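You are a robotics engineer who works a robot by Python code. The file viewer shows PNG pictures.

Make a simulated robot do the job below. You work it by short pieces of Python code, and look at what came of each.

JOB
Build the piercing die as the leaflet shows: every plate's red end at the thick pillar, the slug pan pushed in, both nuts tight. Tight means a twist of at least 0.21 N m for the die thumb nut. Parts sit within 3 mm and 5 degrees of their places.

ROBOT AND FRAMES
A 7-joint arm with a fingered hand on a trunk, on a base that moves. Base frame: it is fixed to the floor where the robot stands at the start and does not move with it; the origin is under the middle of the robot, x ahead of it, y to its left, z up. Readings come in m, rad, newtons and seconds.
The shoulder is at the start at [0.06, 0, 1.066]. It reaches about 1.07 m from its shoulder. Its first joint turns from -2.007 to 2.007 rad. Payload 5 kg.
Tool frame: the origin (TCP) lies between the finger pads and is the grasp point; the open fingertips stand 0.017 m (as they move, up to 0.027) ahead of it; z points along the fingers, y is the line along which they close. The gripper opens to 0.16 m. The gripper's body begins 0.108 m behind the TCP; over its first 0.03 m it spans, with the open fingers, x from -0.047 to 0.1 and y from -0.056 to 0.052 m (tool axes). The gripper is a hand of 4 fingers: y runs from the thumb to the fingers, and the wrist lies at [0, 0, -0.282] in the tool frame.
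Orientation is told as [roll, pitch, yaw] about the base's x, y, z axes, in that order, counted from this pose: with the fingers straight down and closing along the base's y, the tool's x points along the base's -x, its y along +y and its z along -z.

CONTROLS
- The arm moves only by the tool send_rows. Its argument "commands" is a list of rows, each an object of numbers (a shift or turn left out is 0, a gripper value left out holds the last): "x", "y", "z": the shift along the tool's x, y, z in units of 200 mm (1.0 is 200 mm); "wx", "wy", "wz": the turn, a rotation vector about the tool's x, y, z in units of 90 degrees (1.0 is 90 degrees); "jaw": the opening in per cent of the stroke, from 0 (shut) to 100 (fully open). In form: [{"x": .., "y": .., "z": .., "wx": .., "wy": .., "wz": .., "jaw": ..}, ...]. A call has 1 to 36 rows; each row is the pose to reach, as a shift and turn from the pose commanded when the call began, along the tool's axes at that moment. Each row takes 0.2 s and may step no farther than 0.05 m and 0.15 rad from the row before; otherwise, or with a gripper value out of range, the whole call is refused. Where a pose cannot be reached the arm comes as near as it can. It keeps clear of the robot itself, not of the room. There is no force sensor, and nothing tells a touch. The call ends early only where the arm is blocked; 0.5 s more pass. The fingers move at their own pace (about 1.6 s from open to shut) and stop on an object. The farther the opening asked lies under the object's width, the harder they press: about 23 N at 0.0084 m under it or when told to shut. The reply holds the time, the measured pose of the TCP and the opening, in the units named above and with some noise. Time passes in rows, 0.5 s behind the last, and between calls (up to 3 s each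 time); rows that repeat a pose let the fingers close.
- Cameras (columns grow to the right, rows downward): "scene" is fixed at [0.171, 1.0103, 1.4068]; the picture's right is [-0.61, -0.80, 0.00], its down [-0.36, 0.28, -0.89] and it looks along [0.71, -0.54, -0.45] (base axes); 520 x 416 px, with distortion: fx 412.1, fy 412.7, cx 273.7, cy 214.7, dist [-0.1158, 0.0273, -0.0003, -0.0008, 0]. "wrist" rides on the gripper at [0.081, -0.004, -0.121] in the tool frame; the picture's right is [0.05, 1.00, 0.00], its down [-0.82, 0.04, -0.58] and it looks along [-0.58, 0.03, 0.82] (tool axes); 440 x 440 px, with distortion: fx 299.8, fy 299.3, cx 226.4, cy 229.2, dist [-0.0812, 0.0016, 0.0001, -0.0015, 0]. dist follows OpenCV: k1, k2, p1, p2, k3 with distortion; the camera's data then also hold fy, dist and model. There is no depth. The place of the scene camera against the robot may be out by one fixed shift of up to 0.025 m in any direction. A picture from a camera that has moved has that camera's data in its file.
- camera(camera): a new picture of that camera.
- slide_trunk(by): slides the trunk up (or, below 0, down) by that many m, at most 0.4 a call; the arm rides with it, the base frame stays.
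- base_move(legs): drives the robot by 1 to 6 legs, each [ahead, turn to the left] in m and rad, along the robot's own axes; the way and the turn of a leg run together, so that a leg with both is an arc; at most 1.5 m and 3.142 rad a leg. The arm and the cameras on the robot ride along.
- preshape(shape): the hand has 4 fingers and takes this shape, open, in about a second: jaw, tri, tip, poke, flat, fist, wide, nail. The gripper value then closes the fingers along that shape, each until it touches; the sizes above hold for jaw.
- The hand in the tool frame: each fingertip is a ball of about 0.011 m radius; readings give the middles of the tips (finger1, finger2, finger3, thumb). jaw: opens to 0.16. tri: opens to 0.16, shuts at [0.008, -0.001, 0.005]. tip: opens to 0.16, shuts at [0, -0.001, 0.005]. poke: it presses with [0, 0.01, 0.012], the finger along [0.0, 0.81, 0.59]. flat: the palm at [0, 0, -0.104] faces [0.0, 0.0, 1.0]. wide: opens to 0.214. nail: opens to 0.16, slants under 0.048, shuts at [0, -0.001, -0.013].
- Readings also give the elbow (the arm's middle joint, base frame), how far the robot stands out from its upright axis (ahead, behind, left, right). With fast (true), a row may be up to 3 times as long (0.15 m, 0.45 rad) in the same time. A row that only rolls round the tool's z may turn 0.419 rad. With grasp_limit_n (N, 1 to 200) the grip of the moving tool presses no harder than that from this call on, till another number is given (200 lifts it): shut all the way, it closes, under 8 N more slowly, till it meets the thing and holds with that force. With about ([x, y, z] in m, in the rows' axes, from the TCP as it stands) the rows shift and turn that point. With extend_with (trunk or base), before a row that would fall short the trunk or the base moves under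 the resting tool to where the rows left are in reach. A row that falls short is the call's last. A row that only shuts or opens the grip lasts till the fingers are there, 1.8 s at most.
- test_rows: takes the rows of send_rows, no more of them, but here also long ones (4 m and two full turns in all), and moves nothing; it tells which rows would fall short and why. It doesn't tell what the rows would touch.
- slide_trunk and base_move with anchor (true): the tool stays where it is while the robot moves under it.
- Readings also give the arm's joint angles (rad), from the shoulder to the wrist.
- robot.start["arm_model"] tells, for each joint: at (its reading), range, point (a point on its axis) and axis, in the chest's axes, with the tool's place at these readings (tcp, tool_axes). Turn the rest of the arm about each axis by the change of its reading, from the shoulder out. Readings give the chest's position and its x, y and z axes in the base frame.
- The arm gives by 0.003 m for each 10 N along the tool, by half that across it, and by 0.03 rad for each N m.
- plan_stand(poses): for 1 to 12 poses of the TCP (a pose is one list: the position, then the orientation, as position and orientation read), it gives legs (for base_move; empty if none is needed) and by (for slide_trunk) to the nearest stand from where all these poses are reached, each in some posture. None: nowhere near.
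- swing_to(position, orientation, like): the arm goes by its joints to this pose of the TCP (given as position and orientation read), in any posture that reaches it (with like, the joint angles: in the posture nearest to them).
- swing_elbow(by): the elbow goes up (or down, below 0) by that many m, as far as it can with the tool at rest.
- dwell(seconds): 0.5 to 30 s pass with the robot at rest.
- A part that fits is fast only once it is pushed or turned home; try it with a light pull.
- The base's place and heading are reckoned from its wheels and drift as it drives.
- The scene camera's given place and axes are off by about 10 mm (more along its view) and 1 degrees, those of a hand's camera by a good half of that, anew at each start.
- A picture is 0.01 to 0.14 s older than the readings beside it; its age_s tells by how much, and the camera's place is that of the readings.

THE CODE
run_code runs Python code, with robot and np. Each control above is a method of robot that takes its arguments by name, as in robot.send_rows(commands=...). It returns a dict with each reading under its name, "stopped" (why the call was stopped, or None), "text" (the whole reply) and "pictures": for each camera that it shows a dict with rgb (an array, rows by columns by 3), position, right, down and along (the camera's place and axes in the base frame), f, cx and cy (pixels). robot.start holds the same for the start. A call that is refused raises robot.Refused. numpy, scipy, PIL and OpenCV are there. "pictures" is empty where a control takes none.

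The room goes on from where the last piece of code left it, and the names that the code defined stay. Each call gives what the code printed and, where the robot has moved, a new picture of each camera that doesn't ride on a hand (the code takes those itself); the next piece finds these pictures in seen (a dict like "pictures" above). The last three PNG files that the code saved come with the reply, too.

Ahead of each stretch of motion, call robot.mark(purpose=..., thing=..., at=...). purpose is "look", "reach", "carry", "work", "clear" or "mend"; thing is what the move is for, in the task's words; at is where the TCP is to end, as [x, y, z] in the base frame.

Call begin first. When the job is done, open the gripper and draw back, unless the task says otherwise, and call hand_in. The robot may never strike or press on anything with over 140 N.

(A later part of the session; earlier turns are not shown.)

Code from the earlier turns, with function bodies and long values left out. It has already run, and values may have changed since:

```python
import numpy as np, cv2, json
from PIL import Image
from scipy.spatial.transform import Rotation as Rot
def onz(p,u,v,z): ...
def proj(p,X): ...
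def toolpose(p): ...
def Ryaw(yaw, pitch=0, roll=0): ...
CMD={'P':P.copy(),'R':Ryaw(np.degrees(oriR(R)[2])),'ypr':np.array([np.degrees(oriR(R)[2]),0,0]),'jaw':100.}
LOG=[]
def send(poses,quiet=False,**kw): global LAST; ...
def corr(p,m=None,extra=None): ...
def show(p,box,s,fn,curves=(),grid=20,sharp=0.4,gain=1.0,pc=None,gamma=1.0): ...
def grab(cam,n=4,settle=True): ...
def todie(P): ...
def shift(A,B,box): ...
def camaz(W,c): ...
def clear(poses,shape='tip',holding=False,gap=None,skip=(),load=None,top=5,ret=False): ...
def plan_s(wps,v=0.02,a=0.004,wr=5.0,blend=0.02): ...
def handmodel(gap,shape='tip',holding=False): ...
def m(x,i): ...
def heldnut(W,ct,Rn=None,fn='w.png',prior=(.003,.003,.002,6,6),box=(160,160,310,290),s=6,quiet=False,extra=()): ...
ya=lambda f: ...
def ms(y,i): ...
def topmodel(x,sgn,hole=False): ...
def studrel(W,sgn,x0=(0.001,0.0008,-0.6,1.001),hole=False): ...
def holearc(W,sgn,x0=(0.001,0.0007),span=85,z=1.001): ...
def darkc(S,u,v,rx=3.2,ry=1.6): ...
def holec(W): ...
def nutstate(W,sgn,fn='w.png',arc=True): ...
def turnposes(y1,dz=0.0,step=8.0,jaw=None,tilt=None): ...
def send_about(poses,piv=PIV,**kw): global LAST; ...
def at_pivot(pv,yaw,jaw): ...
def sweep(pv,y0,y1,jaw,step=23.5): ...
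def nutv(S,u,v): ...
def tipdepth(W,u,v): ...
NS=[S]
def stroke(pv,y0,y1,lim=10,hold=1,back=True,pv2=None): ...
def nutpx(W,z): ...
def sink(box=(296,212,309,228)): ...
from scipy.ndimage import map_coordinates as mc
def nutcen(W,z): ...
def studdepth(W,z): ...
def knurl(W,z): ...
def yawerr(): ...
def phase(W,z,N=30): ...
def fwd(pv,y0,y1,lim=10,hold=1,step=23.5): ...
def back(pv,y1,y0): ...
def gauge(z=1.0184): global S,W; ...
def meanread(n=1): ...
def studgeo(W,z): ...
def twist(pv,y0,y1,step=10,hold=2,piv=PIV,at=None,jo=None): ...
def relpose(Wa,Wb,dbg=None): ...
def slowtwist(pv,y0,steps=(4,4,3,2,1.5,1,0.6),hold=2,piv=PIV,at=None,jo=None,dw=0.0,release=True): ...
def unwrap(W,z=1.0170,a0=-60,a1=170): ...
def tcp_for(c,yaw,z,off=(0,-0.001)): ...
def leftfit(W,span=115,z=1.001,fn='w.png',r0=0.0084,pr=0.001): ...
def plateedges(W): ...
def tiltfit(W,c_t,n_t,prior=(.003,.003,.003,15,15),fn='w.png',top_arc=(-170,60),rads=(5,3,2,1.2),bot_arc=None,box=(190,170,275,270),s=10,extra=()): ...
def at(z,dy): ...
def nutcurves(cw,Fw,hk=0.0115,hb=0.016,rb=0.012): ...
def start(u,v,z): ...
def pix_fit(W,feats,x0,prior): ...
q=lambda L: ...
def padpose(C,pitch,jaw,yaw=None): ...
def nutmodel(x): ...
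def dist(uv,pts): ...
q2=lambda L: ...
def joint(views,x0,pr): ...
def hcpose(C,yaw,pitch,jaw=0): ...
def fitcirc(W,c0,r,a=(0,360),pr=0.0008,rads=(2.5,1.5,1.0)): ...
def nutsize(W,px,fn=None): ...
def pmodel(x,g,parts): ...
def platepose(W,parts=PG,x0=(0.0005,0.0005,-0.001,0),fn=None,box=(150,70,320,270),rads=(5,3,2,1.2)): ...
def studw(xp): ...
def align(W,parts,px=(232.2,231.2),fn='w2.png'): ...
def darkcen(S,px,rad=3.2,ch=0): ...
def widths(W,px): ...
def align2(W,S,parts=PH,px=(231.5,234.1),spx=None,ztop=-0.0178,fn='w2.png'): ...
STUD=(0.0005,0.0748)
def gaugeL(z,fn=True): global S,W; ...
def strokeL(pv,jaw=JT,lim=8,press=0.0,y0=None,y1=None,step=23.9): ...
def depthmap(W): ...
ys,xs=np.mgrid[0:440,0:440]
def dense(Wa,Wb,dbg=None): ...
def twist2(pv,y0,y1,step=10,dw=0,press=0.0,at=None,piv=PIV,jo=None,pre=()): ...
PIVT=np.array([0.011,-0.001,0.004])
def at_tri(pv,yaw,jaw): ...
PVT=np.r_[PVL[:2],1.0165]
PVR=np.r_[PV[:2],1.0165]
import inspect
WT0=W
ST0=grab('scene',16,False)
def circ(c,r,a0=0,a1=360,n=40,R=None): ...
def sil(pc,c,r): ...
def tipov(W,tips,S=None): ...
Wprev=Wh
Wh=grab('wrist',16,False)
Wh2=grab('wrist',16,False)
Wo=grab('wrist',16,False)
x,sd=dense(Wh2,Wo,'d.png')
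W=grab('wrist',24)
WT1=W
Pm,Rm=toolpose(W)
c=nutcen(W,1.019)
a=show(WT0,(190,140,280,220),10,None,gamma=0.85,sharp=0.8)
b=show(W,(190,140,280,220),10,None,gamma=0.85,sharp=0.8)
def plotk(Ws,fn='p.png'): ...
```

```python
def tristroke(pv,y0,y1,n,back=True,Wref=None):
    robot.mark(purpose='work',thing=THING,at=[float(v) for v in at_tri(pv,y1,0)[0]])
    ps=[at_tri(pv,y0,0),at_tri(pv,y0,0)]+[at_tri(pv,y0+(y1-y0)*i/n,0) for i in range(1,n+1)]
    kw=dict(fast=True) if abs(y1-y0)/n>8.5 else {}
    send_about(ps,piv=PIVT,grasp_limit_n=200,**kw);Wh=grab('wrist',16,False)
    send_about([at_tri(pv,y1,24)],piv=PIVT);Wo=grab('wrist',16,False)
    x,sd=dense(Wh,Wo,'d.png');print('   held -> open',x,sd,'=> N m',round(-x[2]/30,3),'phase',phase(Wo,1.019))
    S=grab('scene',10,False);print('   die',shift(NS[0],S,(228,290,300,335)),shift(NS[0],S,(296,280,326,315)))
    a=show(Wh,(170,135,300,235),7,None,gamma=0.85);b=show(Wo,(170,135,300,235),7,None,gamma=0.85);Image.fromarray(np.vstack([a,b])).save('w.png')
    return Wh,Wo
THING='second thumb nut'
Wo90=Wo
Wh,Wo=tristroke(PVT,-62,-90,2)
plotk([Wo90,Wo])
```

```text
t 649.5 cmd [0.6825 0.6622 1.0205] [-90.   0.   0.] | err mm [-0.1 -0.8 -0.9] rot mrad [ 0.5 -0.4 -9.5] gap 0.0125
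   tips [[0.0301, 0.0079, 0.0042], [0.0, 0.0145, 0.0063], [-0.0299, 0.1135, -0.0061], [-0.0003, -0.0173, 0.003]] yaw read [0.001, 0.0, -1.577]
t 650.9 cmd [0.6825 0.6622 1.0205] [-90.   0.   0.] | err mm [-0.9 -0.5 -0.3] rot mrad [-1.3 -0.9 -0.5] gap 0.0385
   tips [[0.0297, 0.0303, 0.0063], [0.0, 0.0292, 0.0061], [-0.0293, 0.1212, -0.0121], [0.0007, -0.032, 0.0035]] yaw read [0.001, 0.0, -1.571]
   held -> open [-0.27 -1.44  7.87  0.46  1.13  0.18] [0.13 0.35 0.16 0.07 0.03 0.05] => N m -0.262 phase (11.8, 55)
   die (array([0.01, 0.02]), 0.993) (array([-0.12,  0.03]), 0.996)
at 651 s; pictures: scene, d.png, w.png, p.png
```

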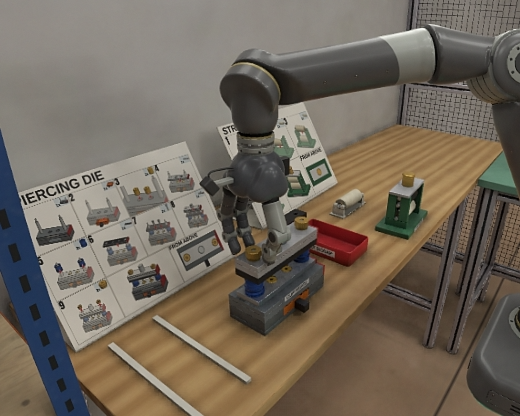

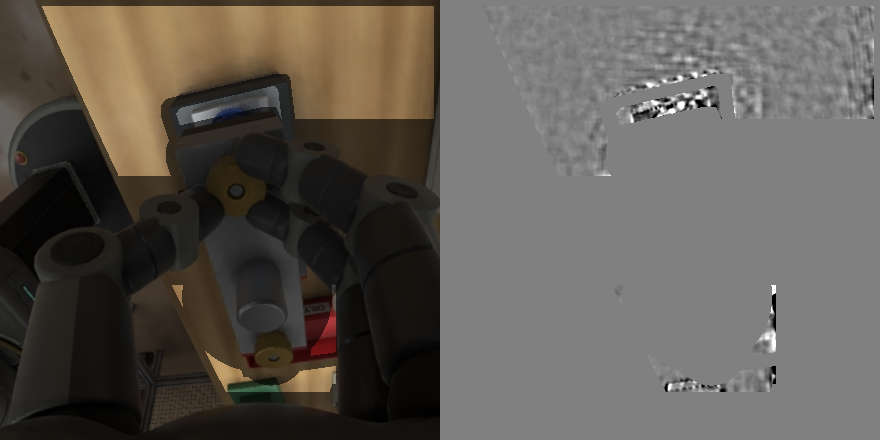

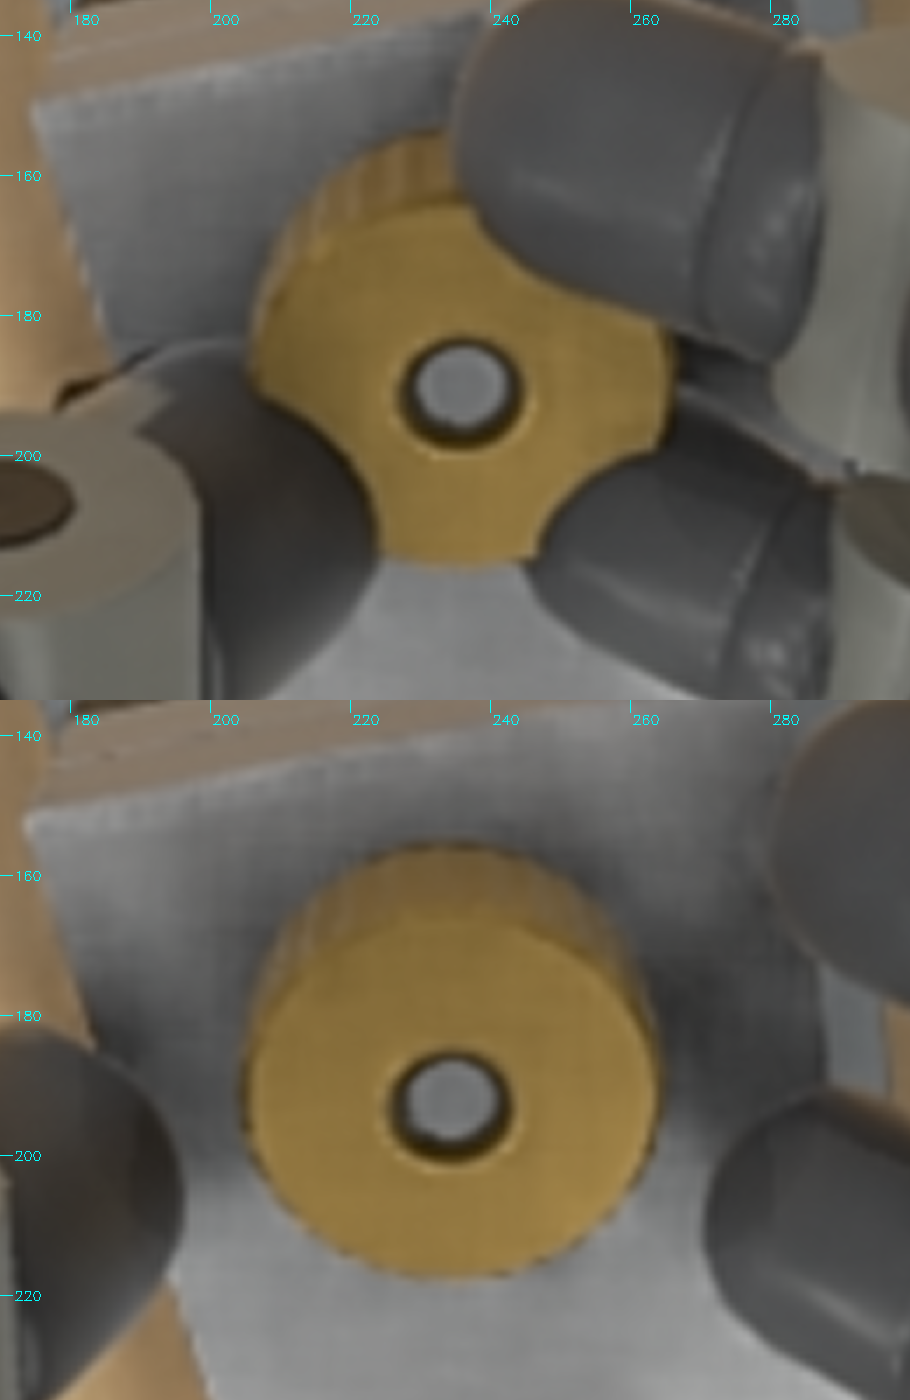

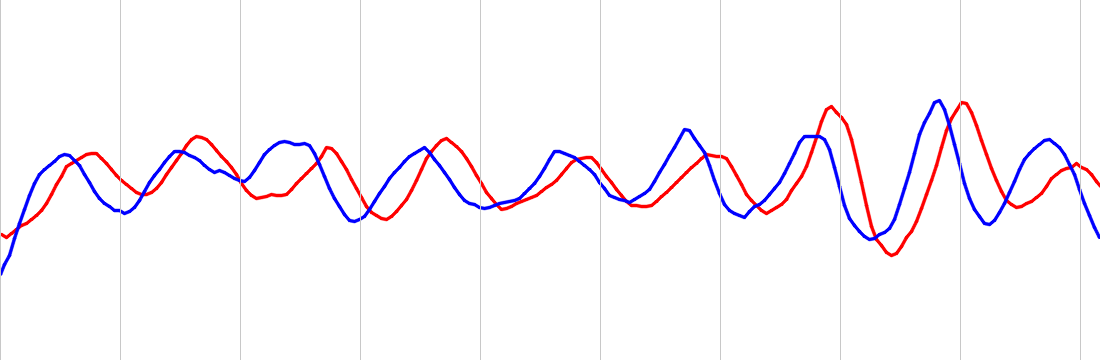

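```python
robot.mark(purpose='work',thing=THING,at=[float(v) for v in at_tri(PVT,-90,0)[0]])
WoA=Wo
ps=[at_tri(PVT,y,24) for y in(-82,-74,-66,-58)]+[at_tri(PVT,-58,0)]*2+[at_tri(PVT,y,0) for y in(-66,-74,-82,-90)]
send_about(ps,piv=PIVT,grasp_limit_n=200);Wh=grab('wrist',16,False)
send_about([at_tri(PVT,-90,24)],piv=PIVT);Wo=grab('wrist',16,False)
x,sd=dense(Wh,Wo,'d.png');print('   held -> open',x,sd,'=> N m',round(-x[2]/30,3),'phase',phase(Wo,1.019),'before',phase(WoA,1.019))
S=grab('scene',10,False);print('   die',shift(NS[0],S,(228,290,300,335)),shift(NS[0],S,(296,280,326,315)))
a=show(Wh,(170,135,300,235),7,None,gamma=0.85);b=show(Wo,(170,135,300,235),7,None,gamma=0.85);Image.fromarray(np.vstack([a,b])).save('w.png')
plotk([WoA,Wo])
```

```text
t 654.5 cmd [0.6825 0.6622 1.0205] [-90.   0.   0.] | err mm [-3.1 -0.7 -0.7] rot mrad [-3.9 -0.9 -0.5] gap 0.0099
   tips [[0.0289, 0.0036, 0.003], [0.0002, 0.0136, 0.0063], [-0.0297, 0.1038, 0.0014], [-0.0003, -0.017, 0.0022]] yaw read [-0.001, -0.002, -1.57]
t 655.7 cmd [0.6825 0.6622 1.0205] [-90.   0.   0.] | err mm [-1.6 -1.7 -0.8] rot mrad [-3.9 -0.2 -1.9] gap 0.0405
   tips [[0.0302, 0.0301, 0.0053], [0.0004, 0.0301, 0.0059], [-0.0295, 0.1259, -0.0159], [0.0004, -0.0322, 0.0046]] yaw read [-0.001, -0.001, -1.572]
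   held -> open [ 0.33 -0.7  -3.04  0.4   1.26  0.51] [0.14 0.38 0.15 0.07 0.03 0.06] => N m 0.101 phase (3.6, 91) before (11.8, 55)
   die (array([0.05, 0.03]), 0.992) (array([-0.07, -0.02]), 0.994)
at 656 s; pictures: scene, d.png, w.png, p.png
```

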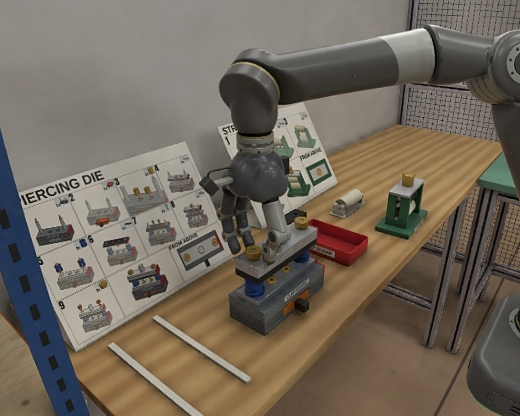

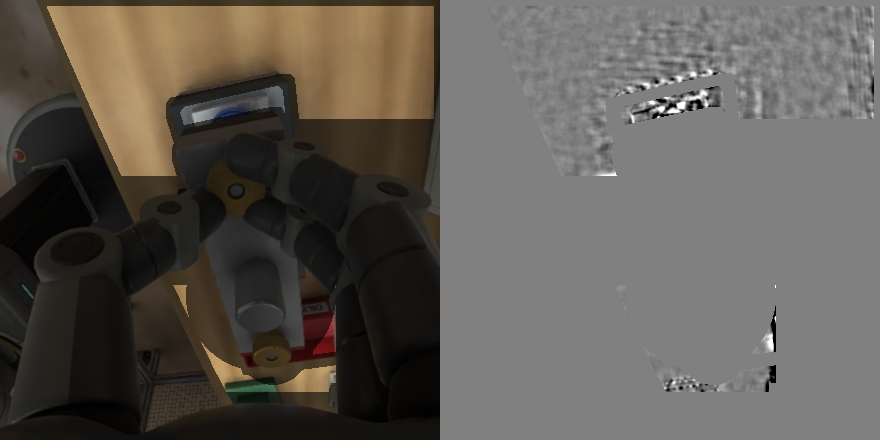

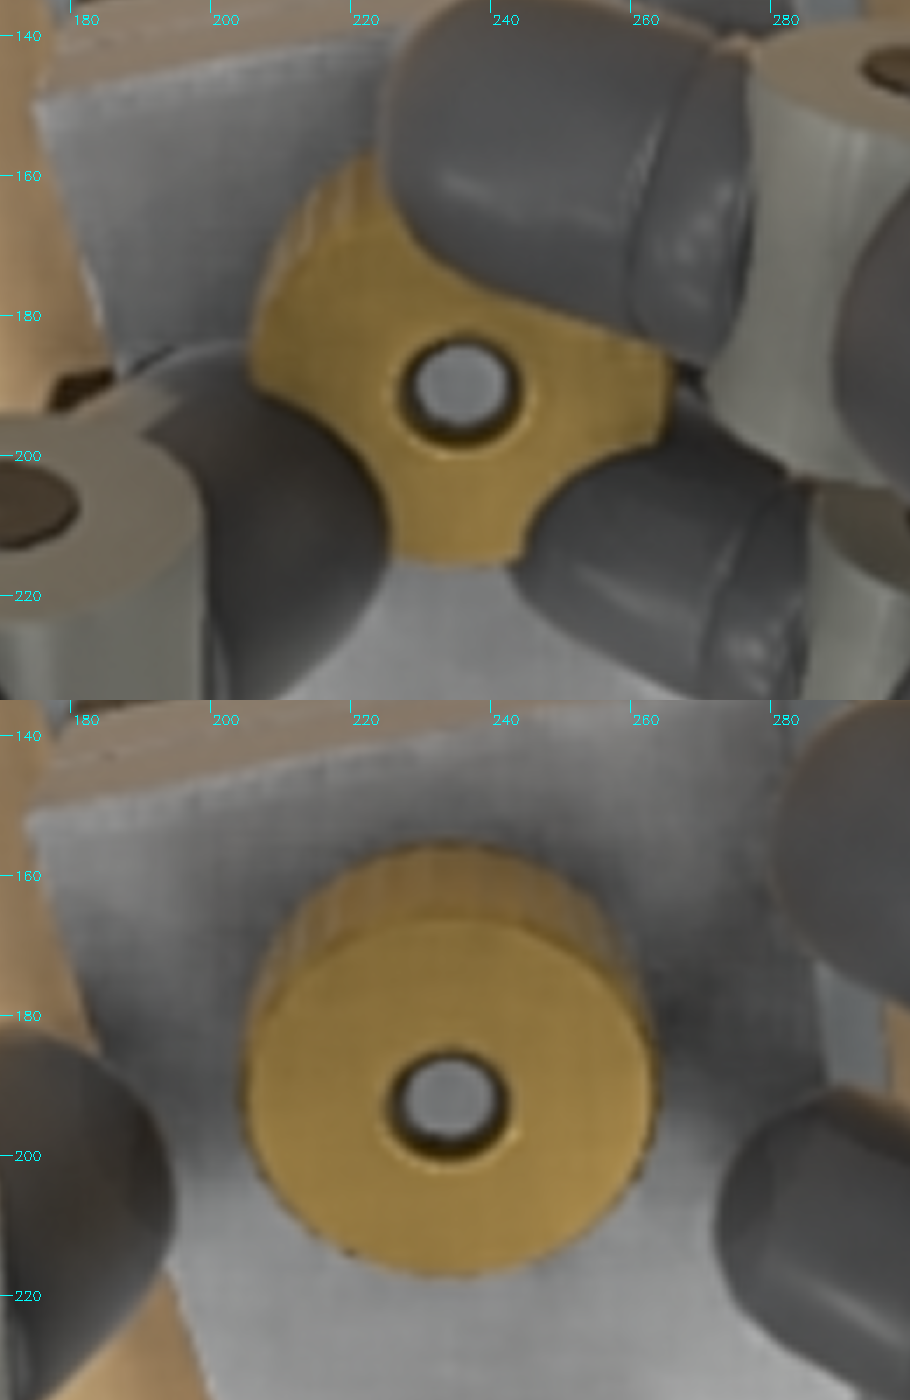

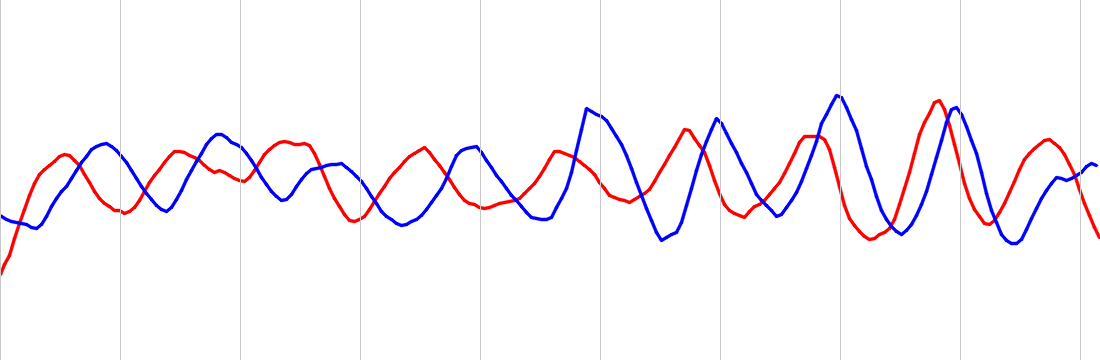

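```python
print('depth now',studgeo(Wo,1.019),'after first turn',studgeo(Wo90,1.019))
robot.mark(purpose='work',thing=THING,at=[float(v) for v in at_tri(PVT,-90,0)[0]])
WoB=Wo
def nutc_hole(W,z=1.019):
    """nut axis from the dark ring of its bore (the rim is partly hidden when held)"""
    pc=corr(W);c=nutcen(W,z);uv=proj(pc,c[None])[0];g=W['rgb'].astype(np.float32)
    for it in range(3):
        m=np.hypot(xs-uv[0],ys-uv[1])<12.5;ring=(np.hypot(xs-uv[0],ys-uv[1])>11)&m
        y_=g[...,0]-g[...,2];ref=np.median(y_[ring]);w=np.clip((0.85*ref-y_)/(0.55*ref),0,1)*m
        uv=np.array([(w*xs).sum(),(w*ys).sum()])/w.sum()
    return np.array(onz(pc,uv,z)).ravel()[:3]
def phase2(W,a0=8,a1=56,z=1.019):
    pc=corr(W);c=nutc_hole(W,z);az=camaz(W,c);A=np.arange(a0-15,a1+15.1,0.5)+az;g=W['rgb'].astype(np.float32).mean(2);out=0
    for d in(0.003,0.005,0.007,0.009):
        X=c+np.c_[0.0148*np.cos(np.radians(A)),0.0148*np.sin(np.radians(A)),np.full(len(A),-d)];uv=proj(pc,X);out=out+mc(g,[uv[:,1],uv[:,0]],order=1)
    from scipy.ndimage import gaussian_filter1d as gf
    k=(out-gf(out,12))[30:-30]/4;A=A[30:-30];f=(k*np.hanning(len(A))*np.exp(-1j*np.radians(A)*30)).sum()
    return round(float(-np.degrees(np.angle(f))/30%12),1),round(abs(f))
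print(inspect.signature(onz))
for n_,w_ in(('T0',WT0),('held-66',Wprev),('held-90',Wh2),('open-90',Wo90),('T1',WT1),('A',WoA),('held B',Wh),('B',WoB)):
    print(n_,phase2(w_),np.round(todie(nutc_hole(w_))-todie(nutcen(w_,1.019)),4))
```

```text
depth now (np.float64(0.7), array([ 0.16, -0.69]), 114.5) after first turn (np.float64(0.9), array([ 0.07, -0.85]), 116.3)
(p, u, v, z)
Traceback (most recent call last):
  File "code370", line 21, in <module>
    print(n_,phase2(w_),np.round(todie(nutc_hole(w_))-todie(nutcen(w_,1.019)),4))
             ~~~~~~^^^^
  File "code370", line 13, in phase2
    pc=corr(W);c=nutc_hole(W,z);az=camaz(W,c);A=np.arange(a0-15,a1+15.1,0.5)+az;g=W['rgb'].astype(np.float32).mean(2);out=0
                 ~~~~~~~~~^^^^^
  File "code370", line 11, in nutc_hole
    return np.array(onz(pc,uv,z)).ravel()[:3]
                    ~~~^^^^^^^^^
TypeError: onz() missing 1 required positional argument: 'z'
at 656 s; pictures: none, as the robot has not moved
```

```python
def nutc_hole(W,z=1.019):
    pc=corr(W);c=nutcen(W,z);uv=proj(pc,c[None])[0];g=W['rgb'].astype(np.float32)
    for it in range(4):
        m=np.hypot(xs-uv[0],ys-uv[1])<12.5;ring=(np.hypot(xs-uv[0],ys-uv[1])>11)&m
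        y_=g[...,0]-g[...,2];ref=np.median(y_[ring]);w=np.clip((0.85*ref-y_)/(0.4*ref),0,1)*m
        uv=np.array([(w*xs).sum(),(w*ys).sum()])/w.sum()
    return np.array(onz(pc,uv[0],uv[1],z)).ravel()[:3]
for n_,w_ in(('T0',WT0),('held-66',Wprev),('held-90',Wh2),('open-90',Wo90),('T1',WT1),('A',WoA),('held B',Wh),('B',WoB)):
    print(n_,phase2(w_),phase(w_,1.019),np.round(todie(nutc_hole(w_))-todie(nutcen(w_,1.019)),4))
```

```text
T0 (10.5, 73) (10.4, 134) [-0.      0.0001  0.    ]
held-66 (10.7, 203) (10.1, 194) [0.     0.0001 0.    ]
held-90 (4.5, 189) (5.4, 83) [ 0.0001 -0.      0.    ]
open-90 (3.7, 53) (1.9, 60) [ 0. -0.  0.]
T1 (4.0, 189) (4.0, 203) [-0.      0.0001  0.    ]
A (1.5, 51) (11.8, 55) [0.0001 0.     0.    ]
held B (5.7, 95) (2.6, 37) [-0.0019 -0.      0.    ]
B (4.1, 56) (3.6, 91) [ 0. -0.  0.]
at 656 s; pictures: none, as the robot has not moved
```

```python
ps=[at_tri(PVT,y,24) for y in(-82,-74,-66,-60)]+[at_tri(PVT,-60,0)]*2
send_about(ps,piv=PIVT,grasp_limit_n=200);Ws=[grab('wrist',16,False)];print('   phase',phase2(Ws[-1]),phase2(Ws[-1],18,56))
y=-60
for k in range(3):
    send_about([at_tri(PVT,y-d,0) for d in(4,7,9,10)],piv=PIVT);y-=10
    Ws.append(grab('wrist',16,False));print('   phase',phase2(Ws[-1]),phase2(Ws[-1],18,56),'turn',dense2(Ws[-2],Ws[-1])[0],'commanded -174.5')
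r=robot.dwell(seconds=1.0);Wd=grab('wrist',16,False);print('pause',dense(Ws[-1],Wd)[0],phase2(Wd),r['fingertips'])
send_about([at_tri(PVT,-90,24)],piv=PIVT);Wo=grab('wrist',16,False)
x,sd=dense(Wd,Wo);print('   held -> open',x,sd,'=> N m',round(-x[2]/30,3),'phase',phase2(Wo),phase(Wo,1.019),studgeo(Wo,1.019))
S=grab('scene',10,False);print('   die',shift(NS[0],S,(228,290,300,335)),shift(NS[0],S,(296,280,326,315)))
ims=[show(w_,(195,140,275,220),6,None,gamma=0.85,sharp=0.8) for w_ in Ws+[Wd,Wo]]
Image.fromarray(np.vstack([np.hstack(ims[:3]),np.hstack(ims[3:])])).save('w.png')
```

```text
t 658.9 cmd [0.6879 0.6642 1.0205] [-60.   0.   0.] | err mm [ 1.4 -2.8 -2.2] rot mrad [-4.2 -1.8 -0.5] gap 0.0133
   tips [[0.0294, 0.0102, 0.0039], [-0.0004, 0.012, 0.0035], [-0.0302, 0.1084, -0.0028], [0.0006, -0.0175, 0.0019]] yaw read [0.0, -0.003, -1.049]
   phase (2.0, 69) (2.0, 47)
t 660.1 cmd [0.6862 0.6632 1.0205] [-70.   0.   0.] | err mm [ 1.6 -3.6 -0.2] rot mrad [-1.5 -2.3 12.2] gap 0.0105
   tips [[0.0298, 0.0093, 0.0047], [-0.0004, 0.0118, 0.0056], [-0.0299, 0.0936, 0.0041], [0.0002, -0.0159, 0.0027]] yaw read [0.002, -0.003, -1.209]
   from the readings [   3.     -0.91 -161.78   -1.4    -1.76    2.02]
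   phase (0.2, 77) (0.0, 55) turn [   3.5     1.98 -161.58   -1.75   -1.07    1.23] commanded -174.5
t 661.1 cmd [0.6844 0.6625 1.0205] [-80.   0.   0.] | err mm [-0.8 -2.  -1.4] rot mrad [-3.3  1.3  6.5] gap 0.0106
   tips [[0.03, 0.0075, 0.0052], [-0.0001, 0.0138, 0.0047], [-0.0299, 0.0936, 0.0041], [0.0001, -0.0168, 0.0029]] yaw read [-0.001, -0.003, -1.391]
   from the readings [  -1.75    3.11 -180.24   -4.28    0.98   -1.14]
   phase (0.1, 199) (0.2, 150) turn [  -3.68    3.93 -180.65   -2.84    0.4     0.29] commanded -174.5
t 662.4 cmd [0.6825 0.6622 1.0205] [-90.   0.   0.] | err mm [-0.6 -1.7 -1.4] rot mrad [2.  1.9 5.4] gap 0.0088
   tips [[0.0296, 0.0058, 0.0043], [0.0001, 0.0127, 0.0049], [-0.0299, 0.0936, 0.0041], [0.0, -0.0162, 0.0027]] yaw read [0.0, 0.002, -1.564]
   from the readings [   5.04    0.5  -175.64   -1.66   -0.08   -0.01]
   phase (10.9, 97) (10.8, 76) turn [   3.65    6.76 -175.47   -1.46   -0.23    0.21] commanded -174.5
pause [ 0.45 -1.63 -0.22 -0.15 -0.03  0.01] (11.2, 94) [[0.0296, 0.0058, 0.0043], [0.0001, 0.0127, 0.0049], [-0.0299, 0.0936, 0.0041], [0.0, -0.0162, 0.0027]]
t 664.9 cmd [0.6825 0.6622 1.0205] [-90.   0.   0.] | err mm [ 0.7 -0.4 -0.9] rot mrad [4.4 1.1 1.5] gap 0.0404
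   tips [[0.0298, 0.0296, 0.0062], [-0.0001, 0.0305, 0.0057], [-0.0304, 0.1251, -0.0147], [-0.0009, -0.0319, 0.0038]] yaw read [0.0, 0.006, -1.569]
   held -> open [ 3.17 -0.62 -3.54  1.67  1.76  1.16] [0.14 0.35 0.16 0.06 0.03 0.05] => N m 0.118 phase (9.9, 44) (0.6, 30) (np.float64(1.85), array([-0.09, -1.81]), 127.8)
   die (array([-0.03, -0.01]), 0.993) (array([-0.14,  0.  ]), 0.993)
at 665 s; pictures: scene, w.png
```

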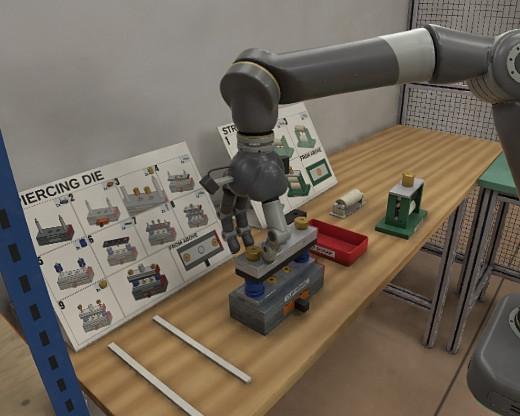

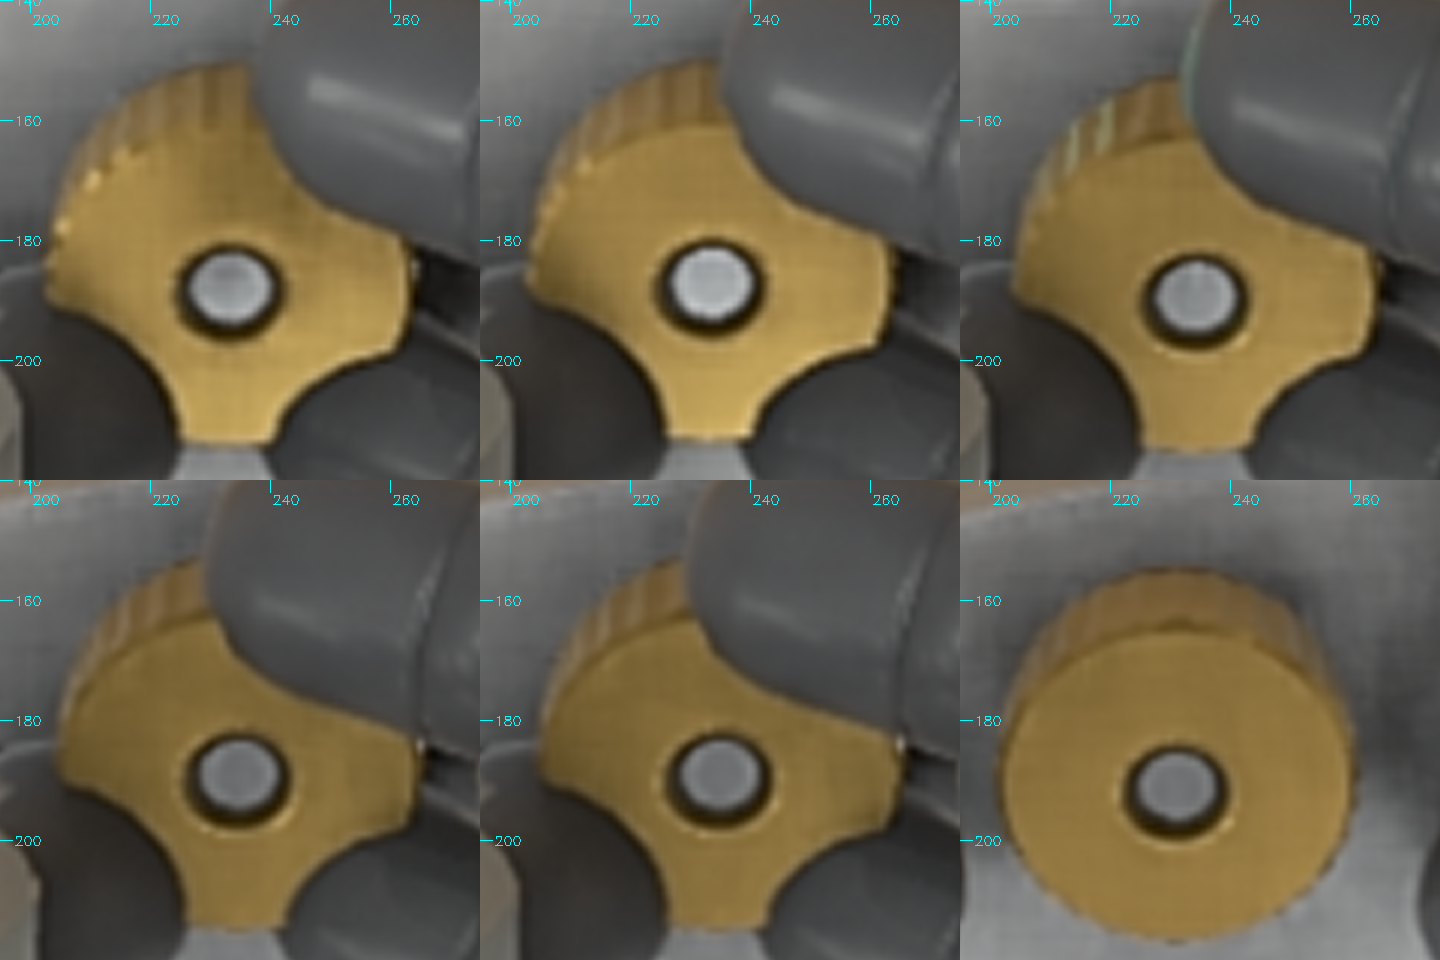

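```python
Wn=grab('wrist',24)
def studgeo2(W,z=1.019):
    pc=corr(W);c=nutc_hole(W,z);uv=proj(pc,c[None])[0];g=W['rgb'].astype(np.float32)
    m=np.hypot(xs-uv[0],ys-uv[1])<9.5;b=g[...,2];hi=np.percentile(b[m],85);lo=np.percentile(b[m],15)
    w=np.clip((b-(lo+0.25*(hi-lo)))/(0.5*(hi-lo)),0,1)*m
    return np.round([(w*xs).sum()/w.sum()-uv[0],(w*ys).sum()/w.sum()-uv[1]],2),np.round(todie(c)-todie(nutcen(W,z)),4)
for n_,w_ in(('T0',WT0),('open-90',Wo90),('A',WoA),('B',WoB),('now',Wo),('now2',Wn)): print(n_,studgeo2(w_),studgeo(w_,1.019),phase2(w_),phase2(w_,-50,50))
ims=[]
for w_ in(Wo90,WoB,Wn):
    uv=np.round(proj(corr(w_),nutc_hole(w_)[None])[0]).astype(int)
    ims.append(show(w_,(uv[0]-36,uv[1]-45,uv[0]+36,uv[1]+32),7,None,gamma=0.85,sharp=0.8))
Image.fromarray(np.hstack(ims)).save('w.png')
S=grab('scene',24,False)
Image.fromarray(np.vstack([show(s_,(230,235,280,275),14,None,gamma=0.85,grid=10) for s_ in(ST0,S)])).save('s.png')
print('nut in scene',shift(ST0,S,(246,244,261,263)))
```

```text
T0 (array([ 0.26, -0.68]), array([-0.    ,  0.0001,  0.    ])) (np.float64(0.85), array([ 0.23, -0.83]), 111.9) (10.5, 73) (10.3, 126)
open-90 (array([ 0.  , -0.85]), array([ 0., -0.,  0.])) (np.float64(0.9), array([ 0.07, -0.85]), 116.3) (3.7, 53) (2.0, 54)
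A (array([-0.  , -0.65]), array([0.0001, 0.    , 0.    ])) (np.float64(0.7), array([ 0.07, -0.67]), 116.2) (1.5, 51) (0.1, 52)
B (array([ 0.15, -0.65]), array([ 0., -0.,  0.])) (np.float64(0.7), array([ 0.16, -0.69]), 114.5) (4.1, 56) (3.8, 82)
now (array([ 0.06, -0.69]), array([-0.    ,  0.0013,  0.    ])) (np.float64(1.85), array([-0.09, -1.81]), 127.8) (9.9, 44) (9.7, 73)
now2 (array([ 0.06, -0.68]), array([-0.    ,  0.0013,  0.    ])) (np.float64(1.9), array([-0.08, -1.83]), 127.4) (9.9, 45) (9.6, 74)
nut in scene (array([1.2 , 0.51]), 0.696)
at 665 s; pictures: w.png, s.png
```

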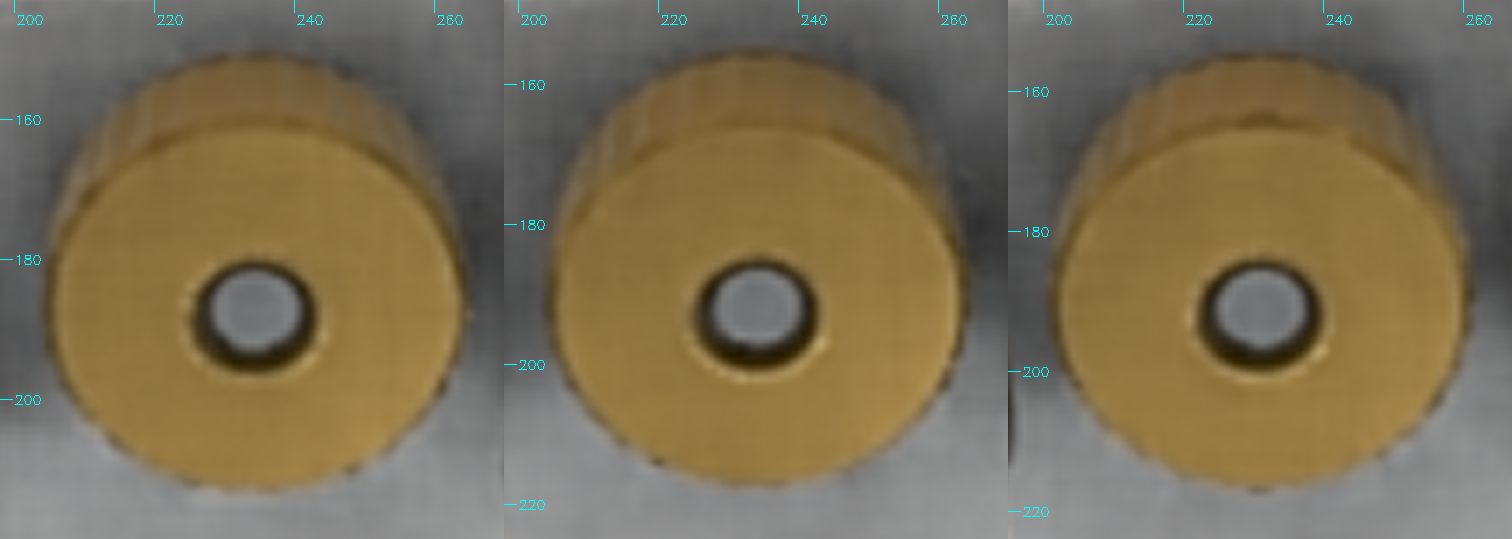

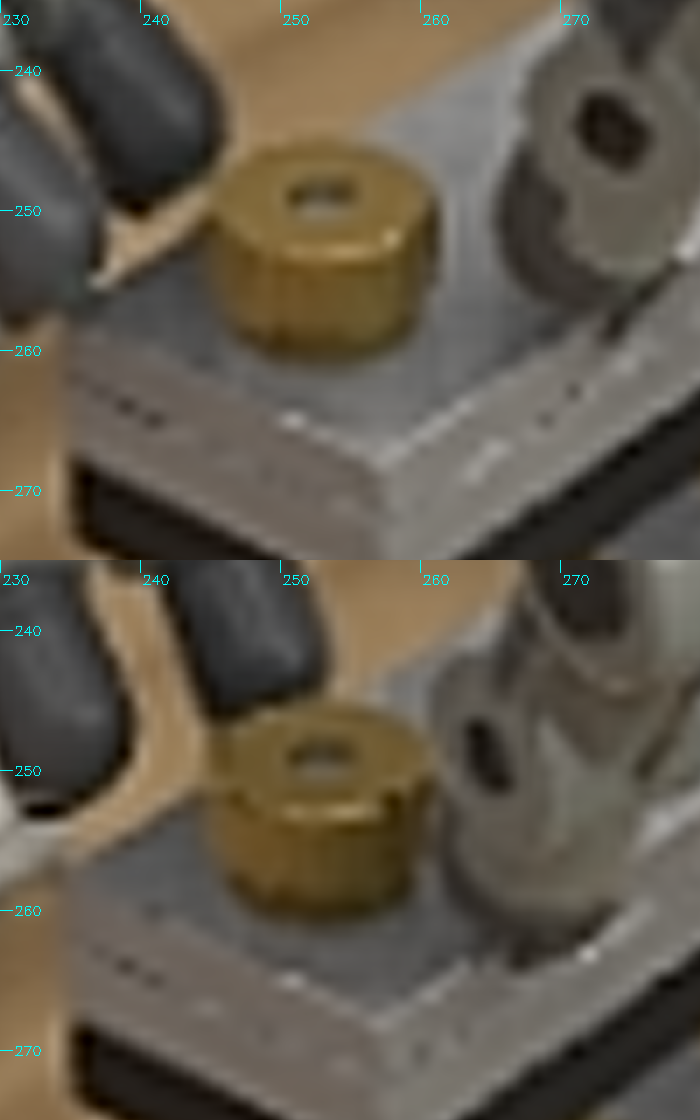

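```python
print(STUD)
P0=CMD['P'].copy();tg=at_tri(PVR+[0,0,0.002],-60,27)
wps=[(np.r_[P0[:2],1.068],[-90,0,0],27.0),(np.r_[tg[0][:2],1.068],[-60,0,0],27.0),tg]
ps=plan_s(wps,v=0.03,a=0.008,blend=0.018)
clear(ps,'tri',top=6)
print([np.round(p[0],3) for p in ps])
```

```text
(0.0005, 0.0748)
clear: [('top', 5, 'f1', 10), ('nut2', 6, 'thumb', 0), ('nut1', 7, 'thumb', 10), ('pilR', 13, 'thumb', 10), ('pilL', 17, 'thumb', 0), ('shank', 21, 'f2', 4)] rows 11
[array([0.682, 0.662, 1.028]), array([0.682, 0.662, 1.043]), array([0.684, 0.658, 1.064]), array([0.692, 0.632, 1.068]), array([0.7  , 0.606, 1.068]), array([0.708, 0.579, 1.068]), array([0.716, 0.553, 1.068]), array([0.724, 0.527, 1.065]), array([0.726, 0.521, 1.045]), array([0.726, 0.521, 1.03 ]), array([0.726, 0.521, 1.022])]
at 665 s; pictures: none, as the robot has not moved
```

```python
THING='first thumb nut'
robot.mark(purpose='reach',thing=THING,at=[float(v) for v in tg[0]])
send(ps)
STUD=(0.0004,-0.0728)
W=grab('wrist',20);S=grab('scene',12,False);Pm,Rm=toolpose(W);c=nutc_hole(W);WR0=W
print('nut in tool',Rm.T@(c-Pm),c,studgeo2(W),phase2(W),phase2(W,-50,50))
show(W,(130,110,330,310),5,'w.png',gamma=0.85);show(S,(260,190,340,265),12,'s.png',gamma=0.85,grid=10)
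```

```text
t 667.6 cmd [0.726  0.5209 1.0225] [-60.   0.   0.] | err mm [ 1.  -0.5 -1.7] rot mrad [ 2.1  0.8 -5.2] gap 0.0437
   q [0.375, 0.239, 0.777, 1.627, -0.646, 1.606, -0.323] tips [[0.0297, 0.0322, 0.006], [0.0004, 0.0315, 0.0056], [-0.0304, 0.1251, -0.0147], [-0.0002, -0.0338, 0.0041]] read-cam [ 1.4 -0.3  1.6]
nut in tool [ 0.0127 -0.0022  0.0019] [0.7188 0.5304 1.019 ] (array([ 0.13, -0.53]), array([0.    , 0.0001, 0.    ])) (10.2, 100) (10.0, 184)
at 668 s; pictures: scene, w.png, s.png
```

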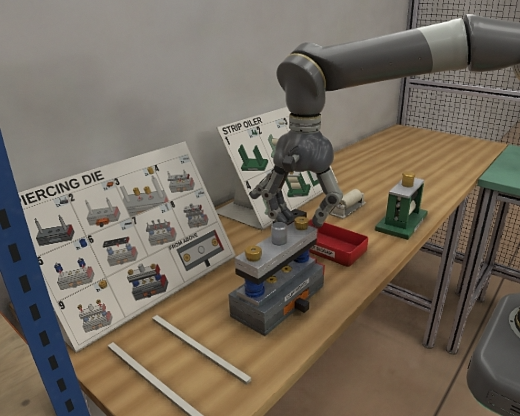

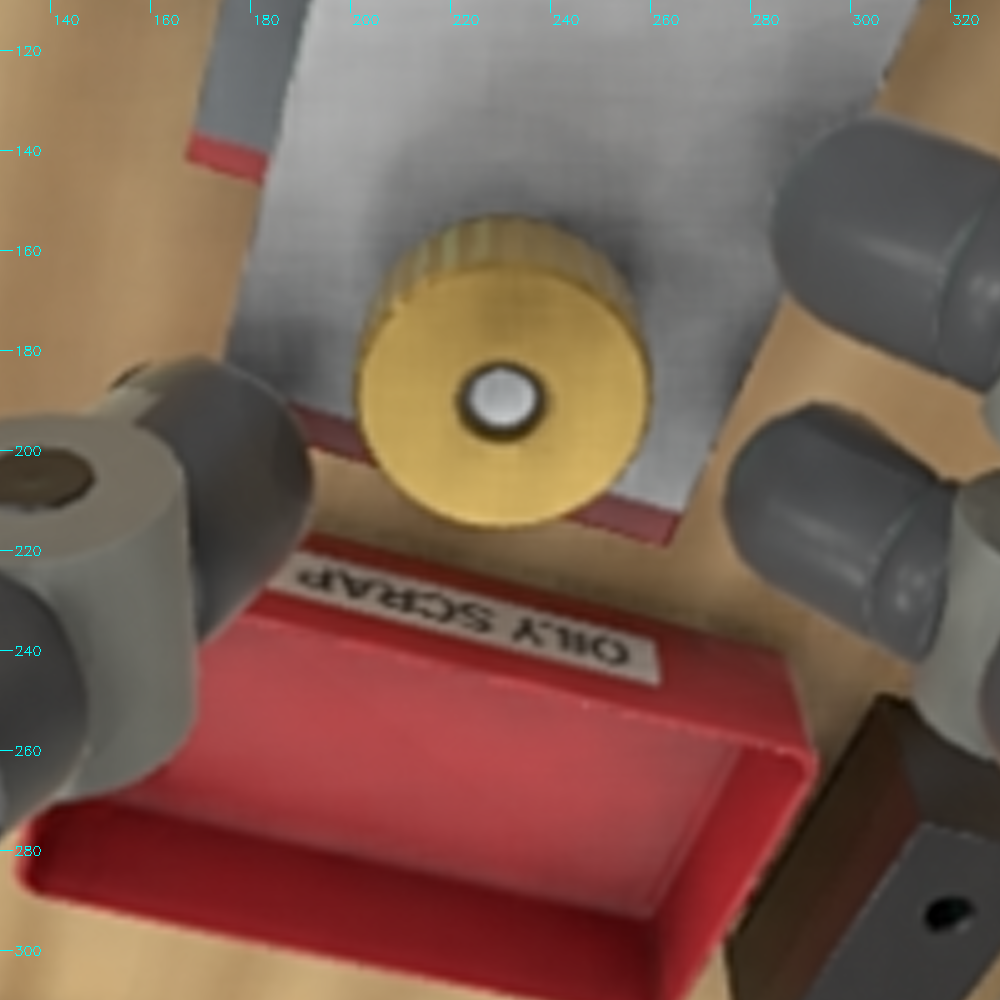

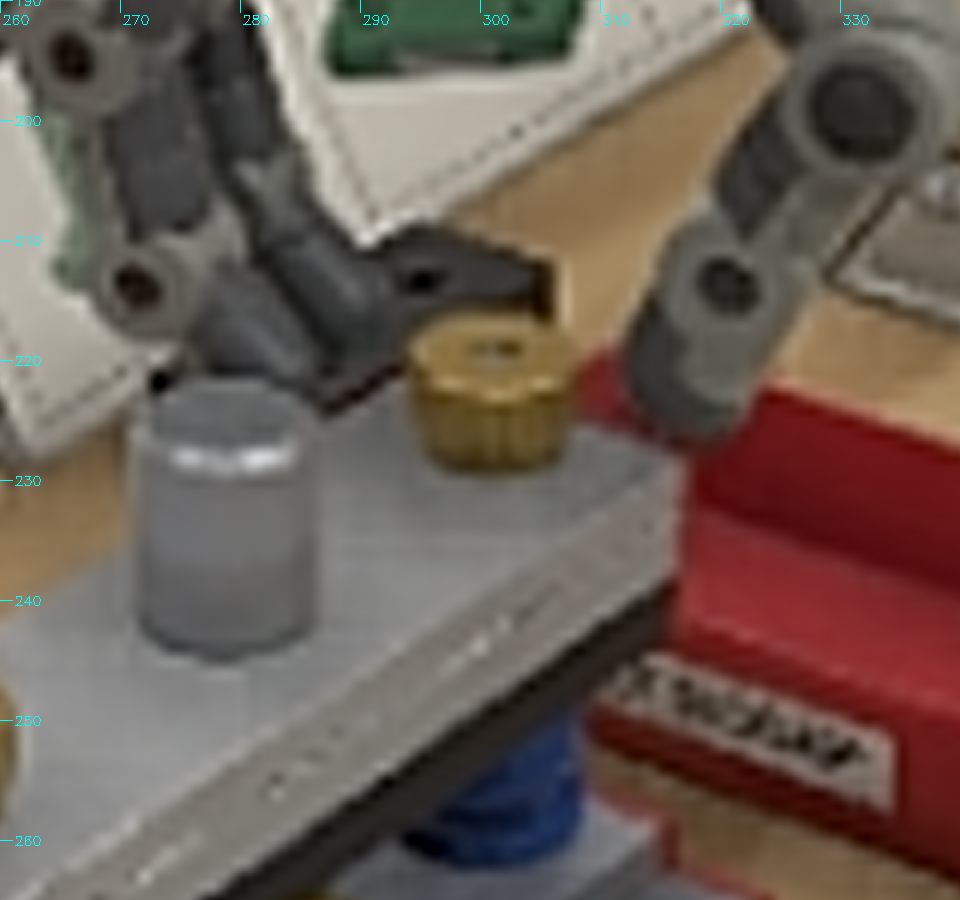

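```python
E=[]
for L in LOG:
    d=L[4];Rc=Ryaw(*L[1])
    if abs(L[1][1])>1 or abs(L[1][2])>1: continue
    e1=Rot.from_matrix(L[3]@Rc.T).as_rotvec()[2]*1000
    e2=((d['orientation'][2]-np.radians(L[1][0])+np.pi)%(2*np.pi)-np.pi)*1000
    E.append((d['t'],d['finger_gap'],e1,e2))
E=np.array(E);fr=E[E[:,1]>0.036]
print(len(fr),'cam sd',fr[:,2].std(),'read sd',fr[:,3].std(),'cov',np.cov(fr[:,2],fr[:,3])[0,1]**.5,'mean',fr[:,2:].mean(0))
m=fr[:,2:].mean(1);print(np.round(np.sort(m),1))
```

```text
112 cam sd 2.9820087174036916 read sd 3.114068486937505 cov 2.8908125395470696 mean [0.7731 1.6489]
[-5.  -5.  -4.2 -3.8 -3.4 -3.3 -3.  -2.9 -2.9 -2.3 -2.2 -2.1 -2.1 -2.1 -2.1 -2.1 -2.1 -2.  -1.9 -1.8 -1.8 -1.7 -1.6 -1.5 -1.3 -1.3 -1.  -1.  -0.9 -0.9 -0.8
 -0.6 -0.6 -0.6 -0.5 -0.5 -0.5 -0.4 -0.2 -0.2 -0.1  0.   0.1  0.1  0.1  0.2  0.3  0.5  0.5  0.6  0.7  0.7  0.8  0.8  0.8  0.9  1.2  1.3  1.3  1.5  1.6  1.6
  1.6  1.6  1.8  1.8  1.8  1.8  1.8  1.9  1.9  1.9  2.   2.   2.3  2.4  2.4  2.4  2.6  2.9  3.   3.   3.1  3.1  3.4  3.4  3.5  3.5  3.7  3.7  3.8  4.   4.
  4.2  4.3  4.4  4.5  4.6  4.6  4.9  5.6  5.8  5.8  6.   6.1  6.3  6.6  7.   7.   7.2  8.3  9. ]
at 668 s; pictures: none, as the robot has not moved
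```

```python
PVR=PVR+np.array([-0.0009,-0.0005,0.0005])
def torque(Wh,Wo,dbg=None):
    x,sd=dense(Wh,Wo,dbg);P0,R0=toolpose(Wh);rn=nutc_hole(Wh)-P0
    F=-x[3:5]/0.15;tz=-x[2]/30-(rn[0]*F[1]-rn[1]*F[0])
    print('   held -> open',x,'sd',sd[2],'raw',round(-x[2]/30,3),'about the stud',round(tz,3),'N m');return tz
def diechk():
    S=grab('scene',10,False);print('   die',shift(NS[0],S,(228,290,300,335)),shift(NS[0],S,(296,280,326,315)));return S
robot.mark(purpose='work',thing=THING,at=[float(v) for v in at_tri(PVR,-90,0)[0]])
ps=[at_tri(PVR+[0,0,0.0015],-60,18),at_tri(PVR,-60,18),at_tri(PVR,-60,0),at_tri(PVR,-60,0)]+[at_tri(PVR,y,0) for y in(-68,-76,-83,-88,-90)]
send_about(ps,piv=PIVT,grasp_limit_n=200);Wh=grab('wrist',16,False);print('   phase',phase2(Wh))
send_about([at_tri(PVR,-90,24)],piv=PIVT);Wo=grab('wrist',16,False)
torque(Wh,Wo,'d.png');print('   phase',phase2(Wo),phase2(Wo,-50,50),studgeo2(Wo));S=diechk();WR1=Wo
a=show(Wh,(170,135,300,235),7,None,gamma=0.85);b=show(Wo,(170,135,300,235),7,None,gamma=0.85);Image.fromarray(np.vstack([a,b])).save('w.png')
```

```text
t 670.6 cmd [0.7198 0.5185 1.021 ] [-90.   0.   0.] | err mm [ 0.3  1.1 -1.9] rot mrad [ 3.  -1.1  4.1] gap 0.0129
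   tips [[0.0298, 0.0055, 0.0038], [-0.0003, 0.0158, 0.0052], [-0.0301, 0.0995, 0.0029], [-0.0004, -0.0188, 0.0027]] yaw read [-0.001, 0.003, -1.564]
   phase (7.5, 80)
t 672.1 cmd [0.7198 0.5185 1.021 ] [-90.   0.   0.] | err mm [2.2 0.2 1. ] rot mrad [ 1.5 -1.  -1.8] gap 0.04
   tips [[0.0296, 0.0302, 0.0063], [0.0002, 0.0294, 0.006], [-0.0302, 0.1237, -0.0136], [0.0002, -0.032, 0.0034]] yaw read [0.0, 0.003, -1.572]
   held -> open [-0.47  0.01 -9.07  1.16  0.49  0.87] sd 0.14 raw 0.302 about the stud 0.201 N m
   phase (7.9, 53) (6.1, 50) (array([ 0.25, -0.72]), array([0.    , 0.0001, 0.    ]))
   die (array([0.06, 0.02]), 0.993) (array([-0.02, -0.  ]), 0.998)
at 672 s; pictures: scene, d.png, w.png
```

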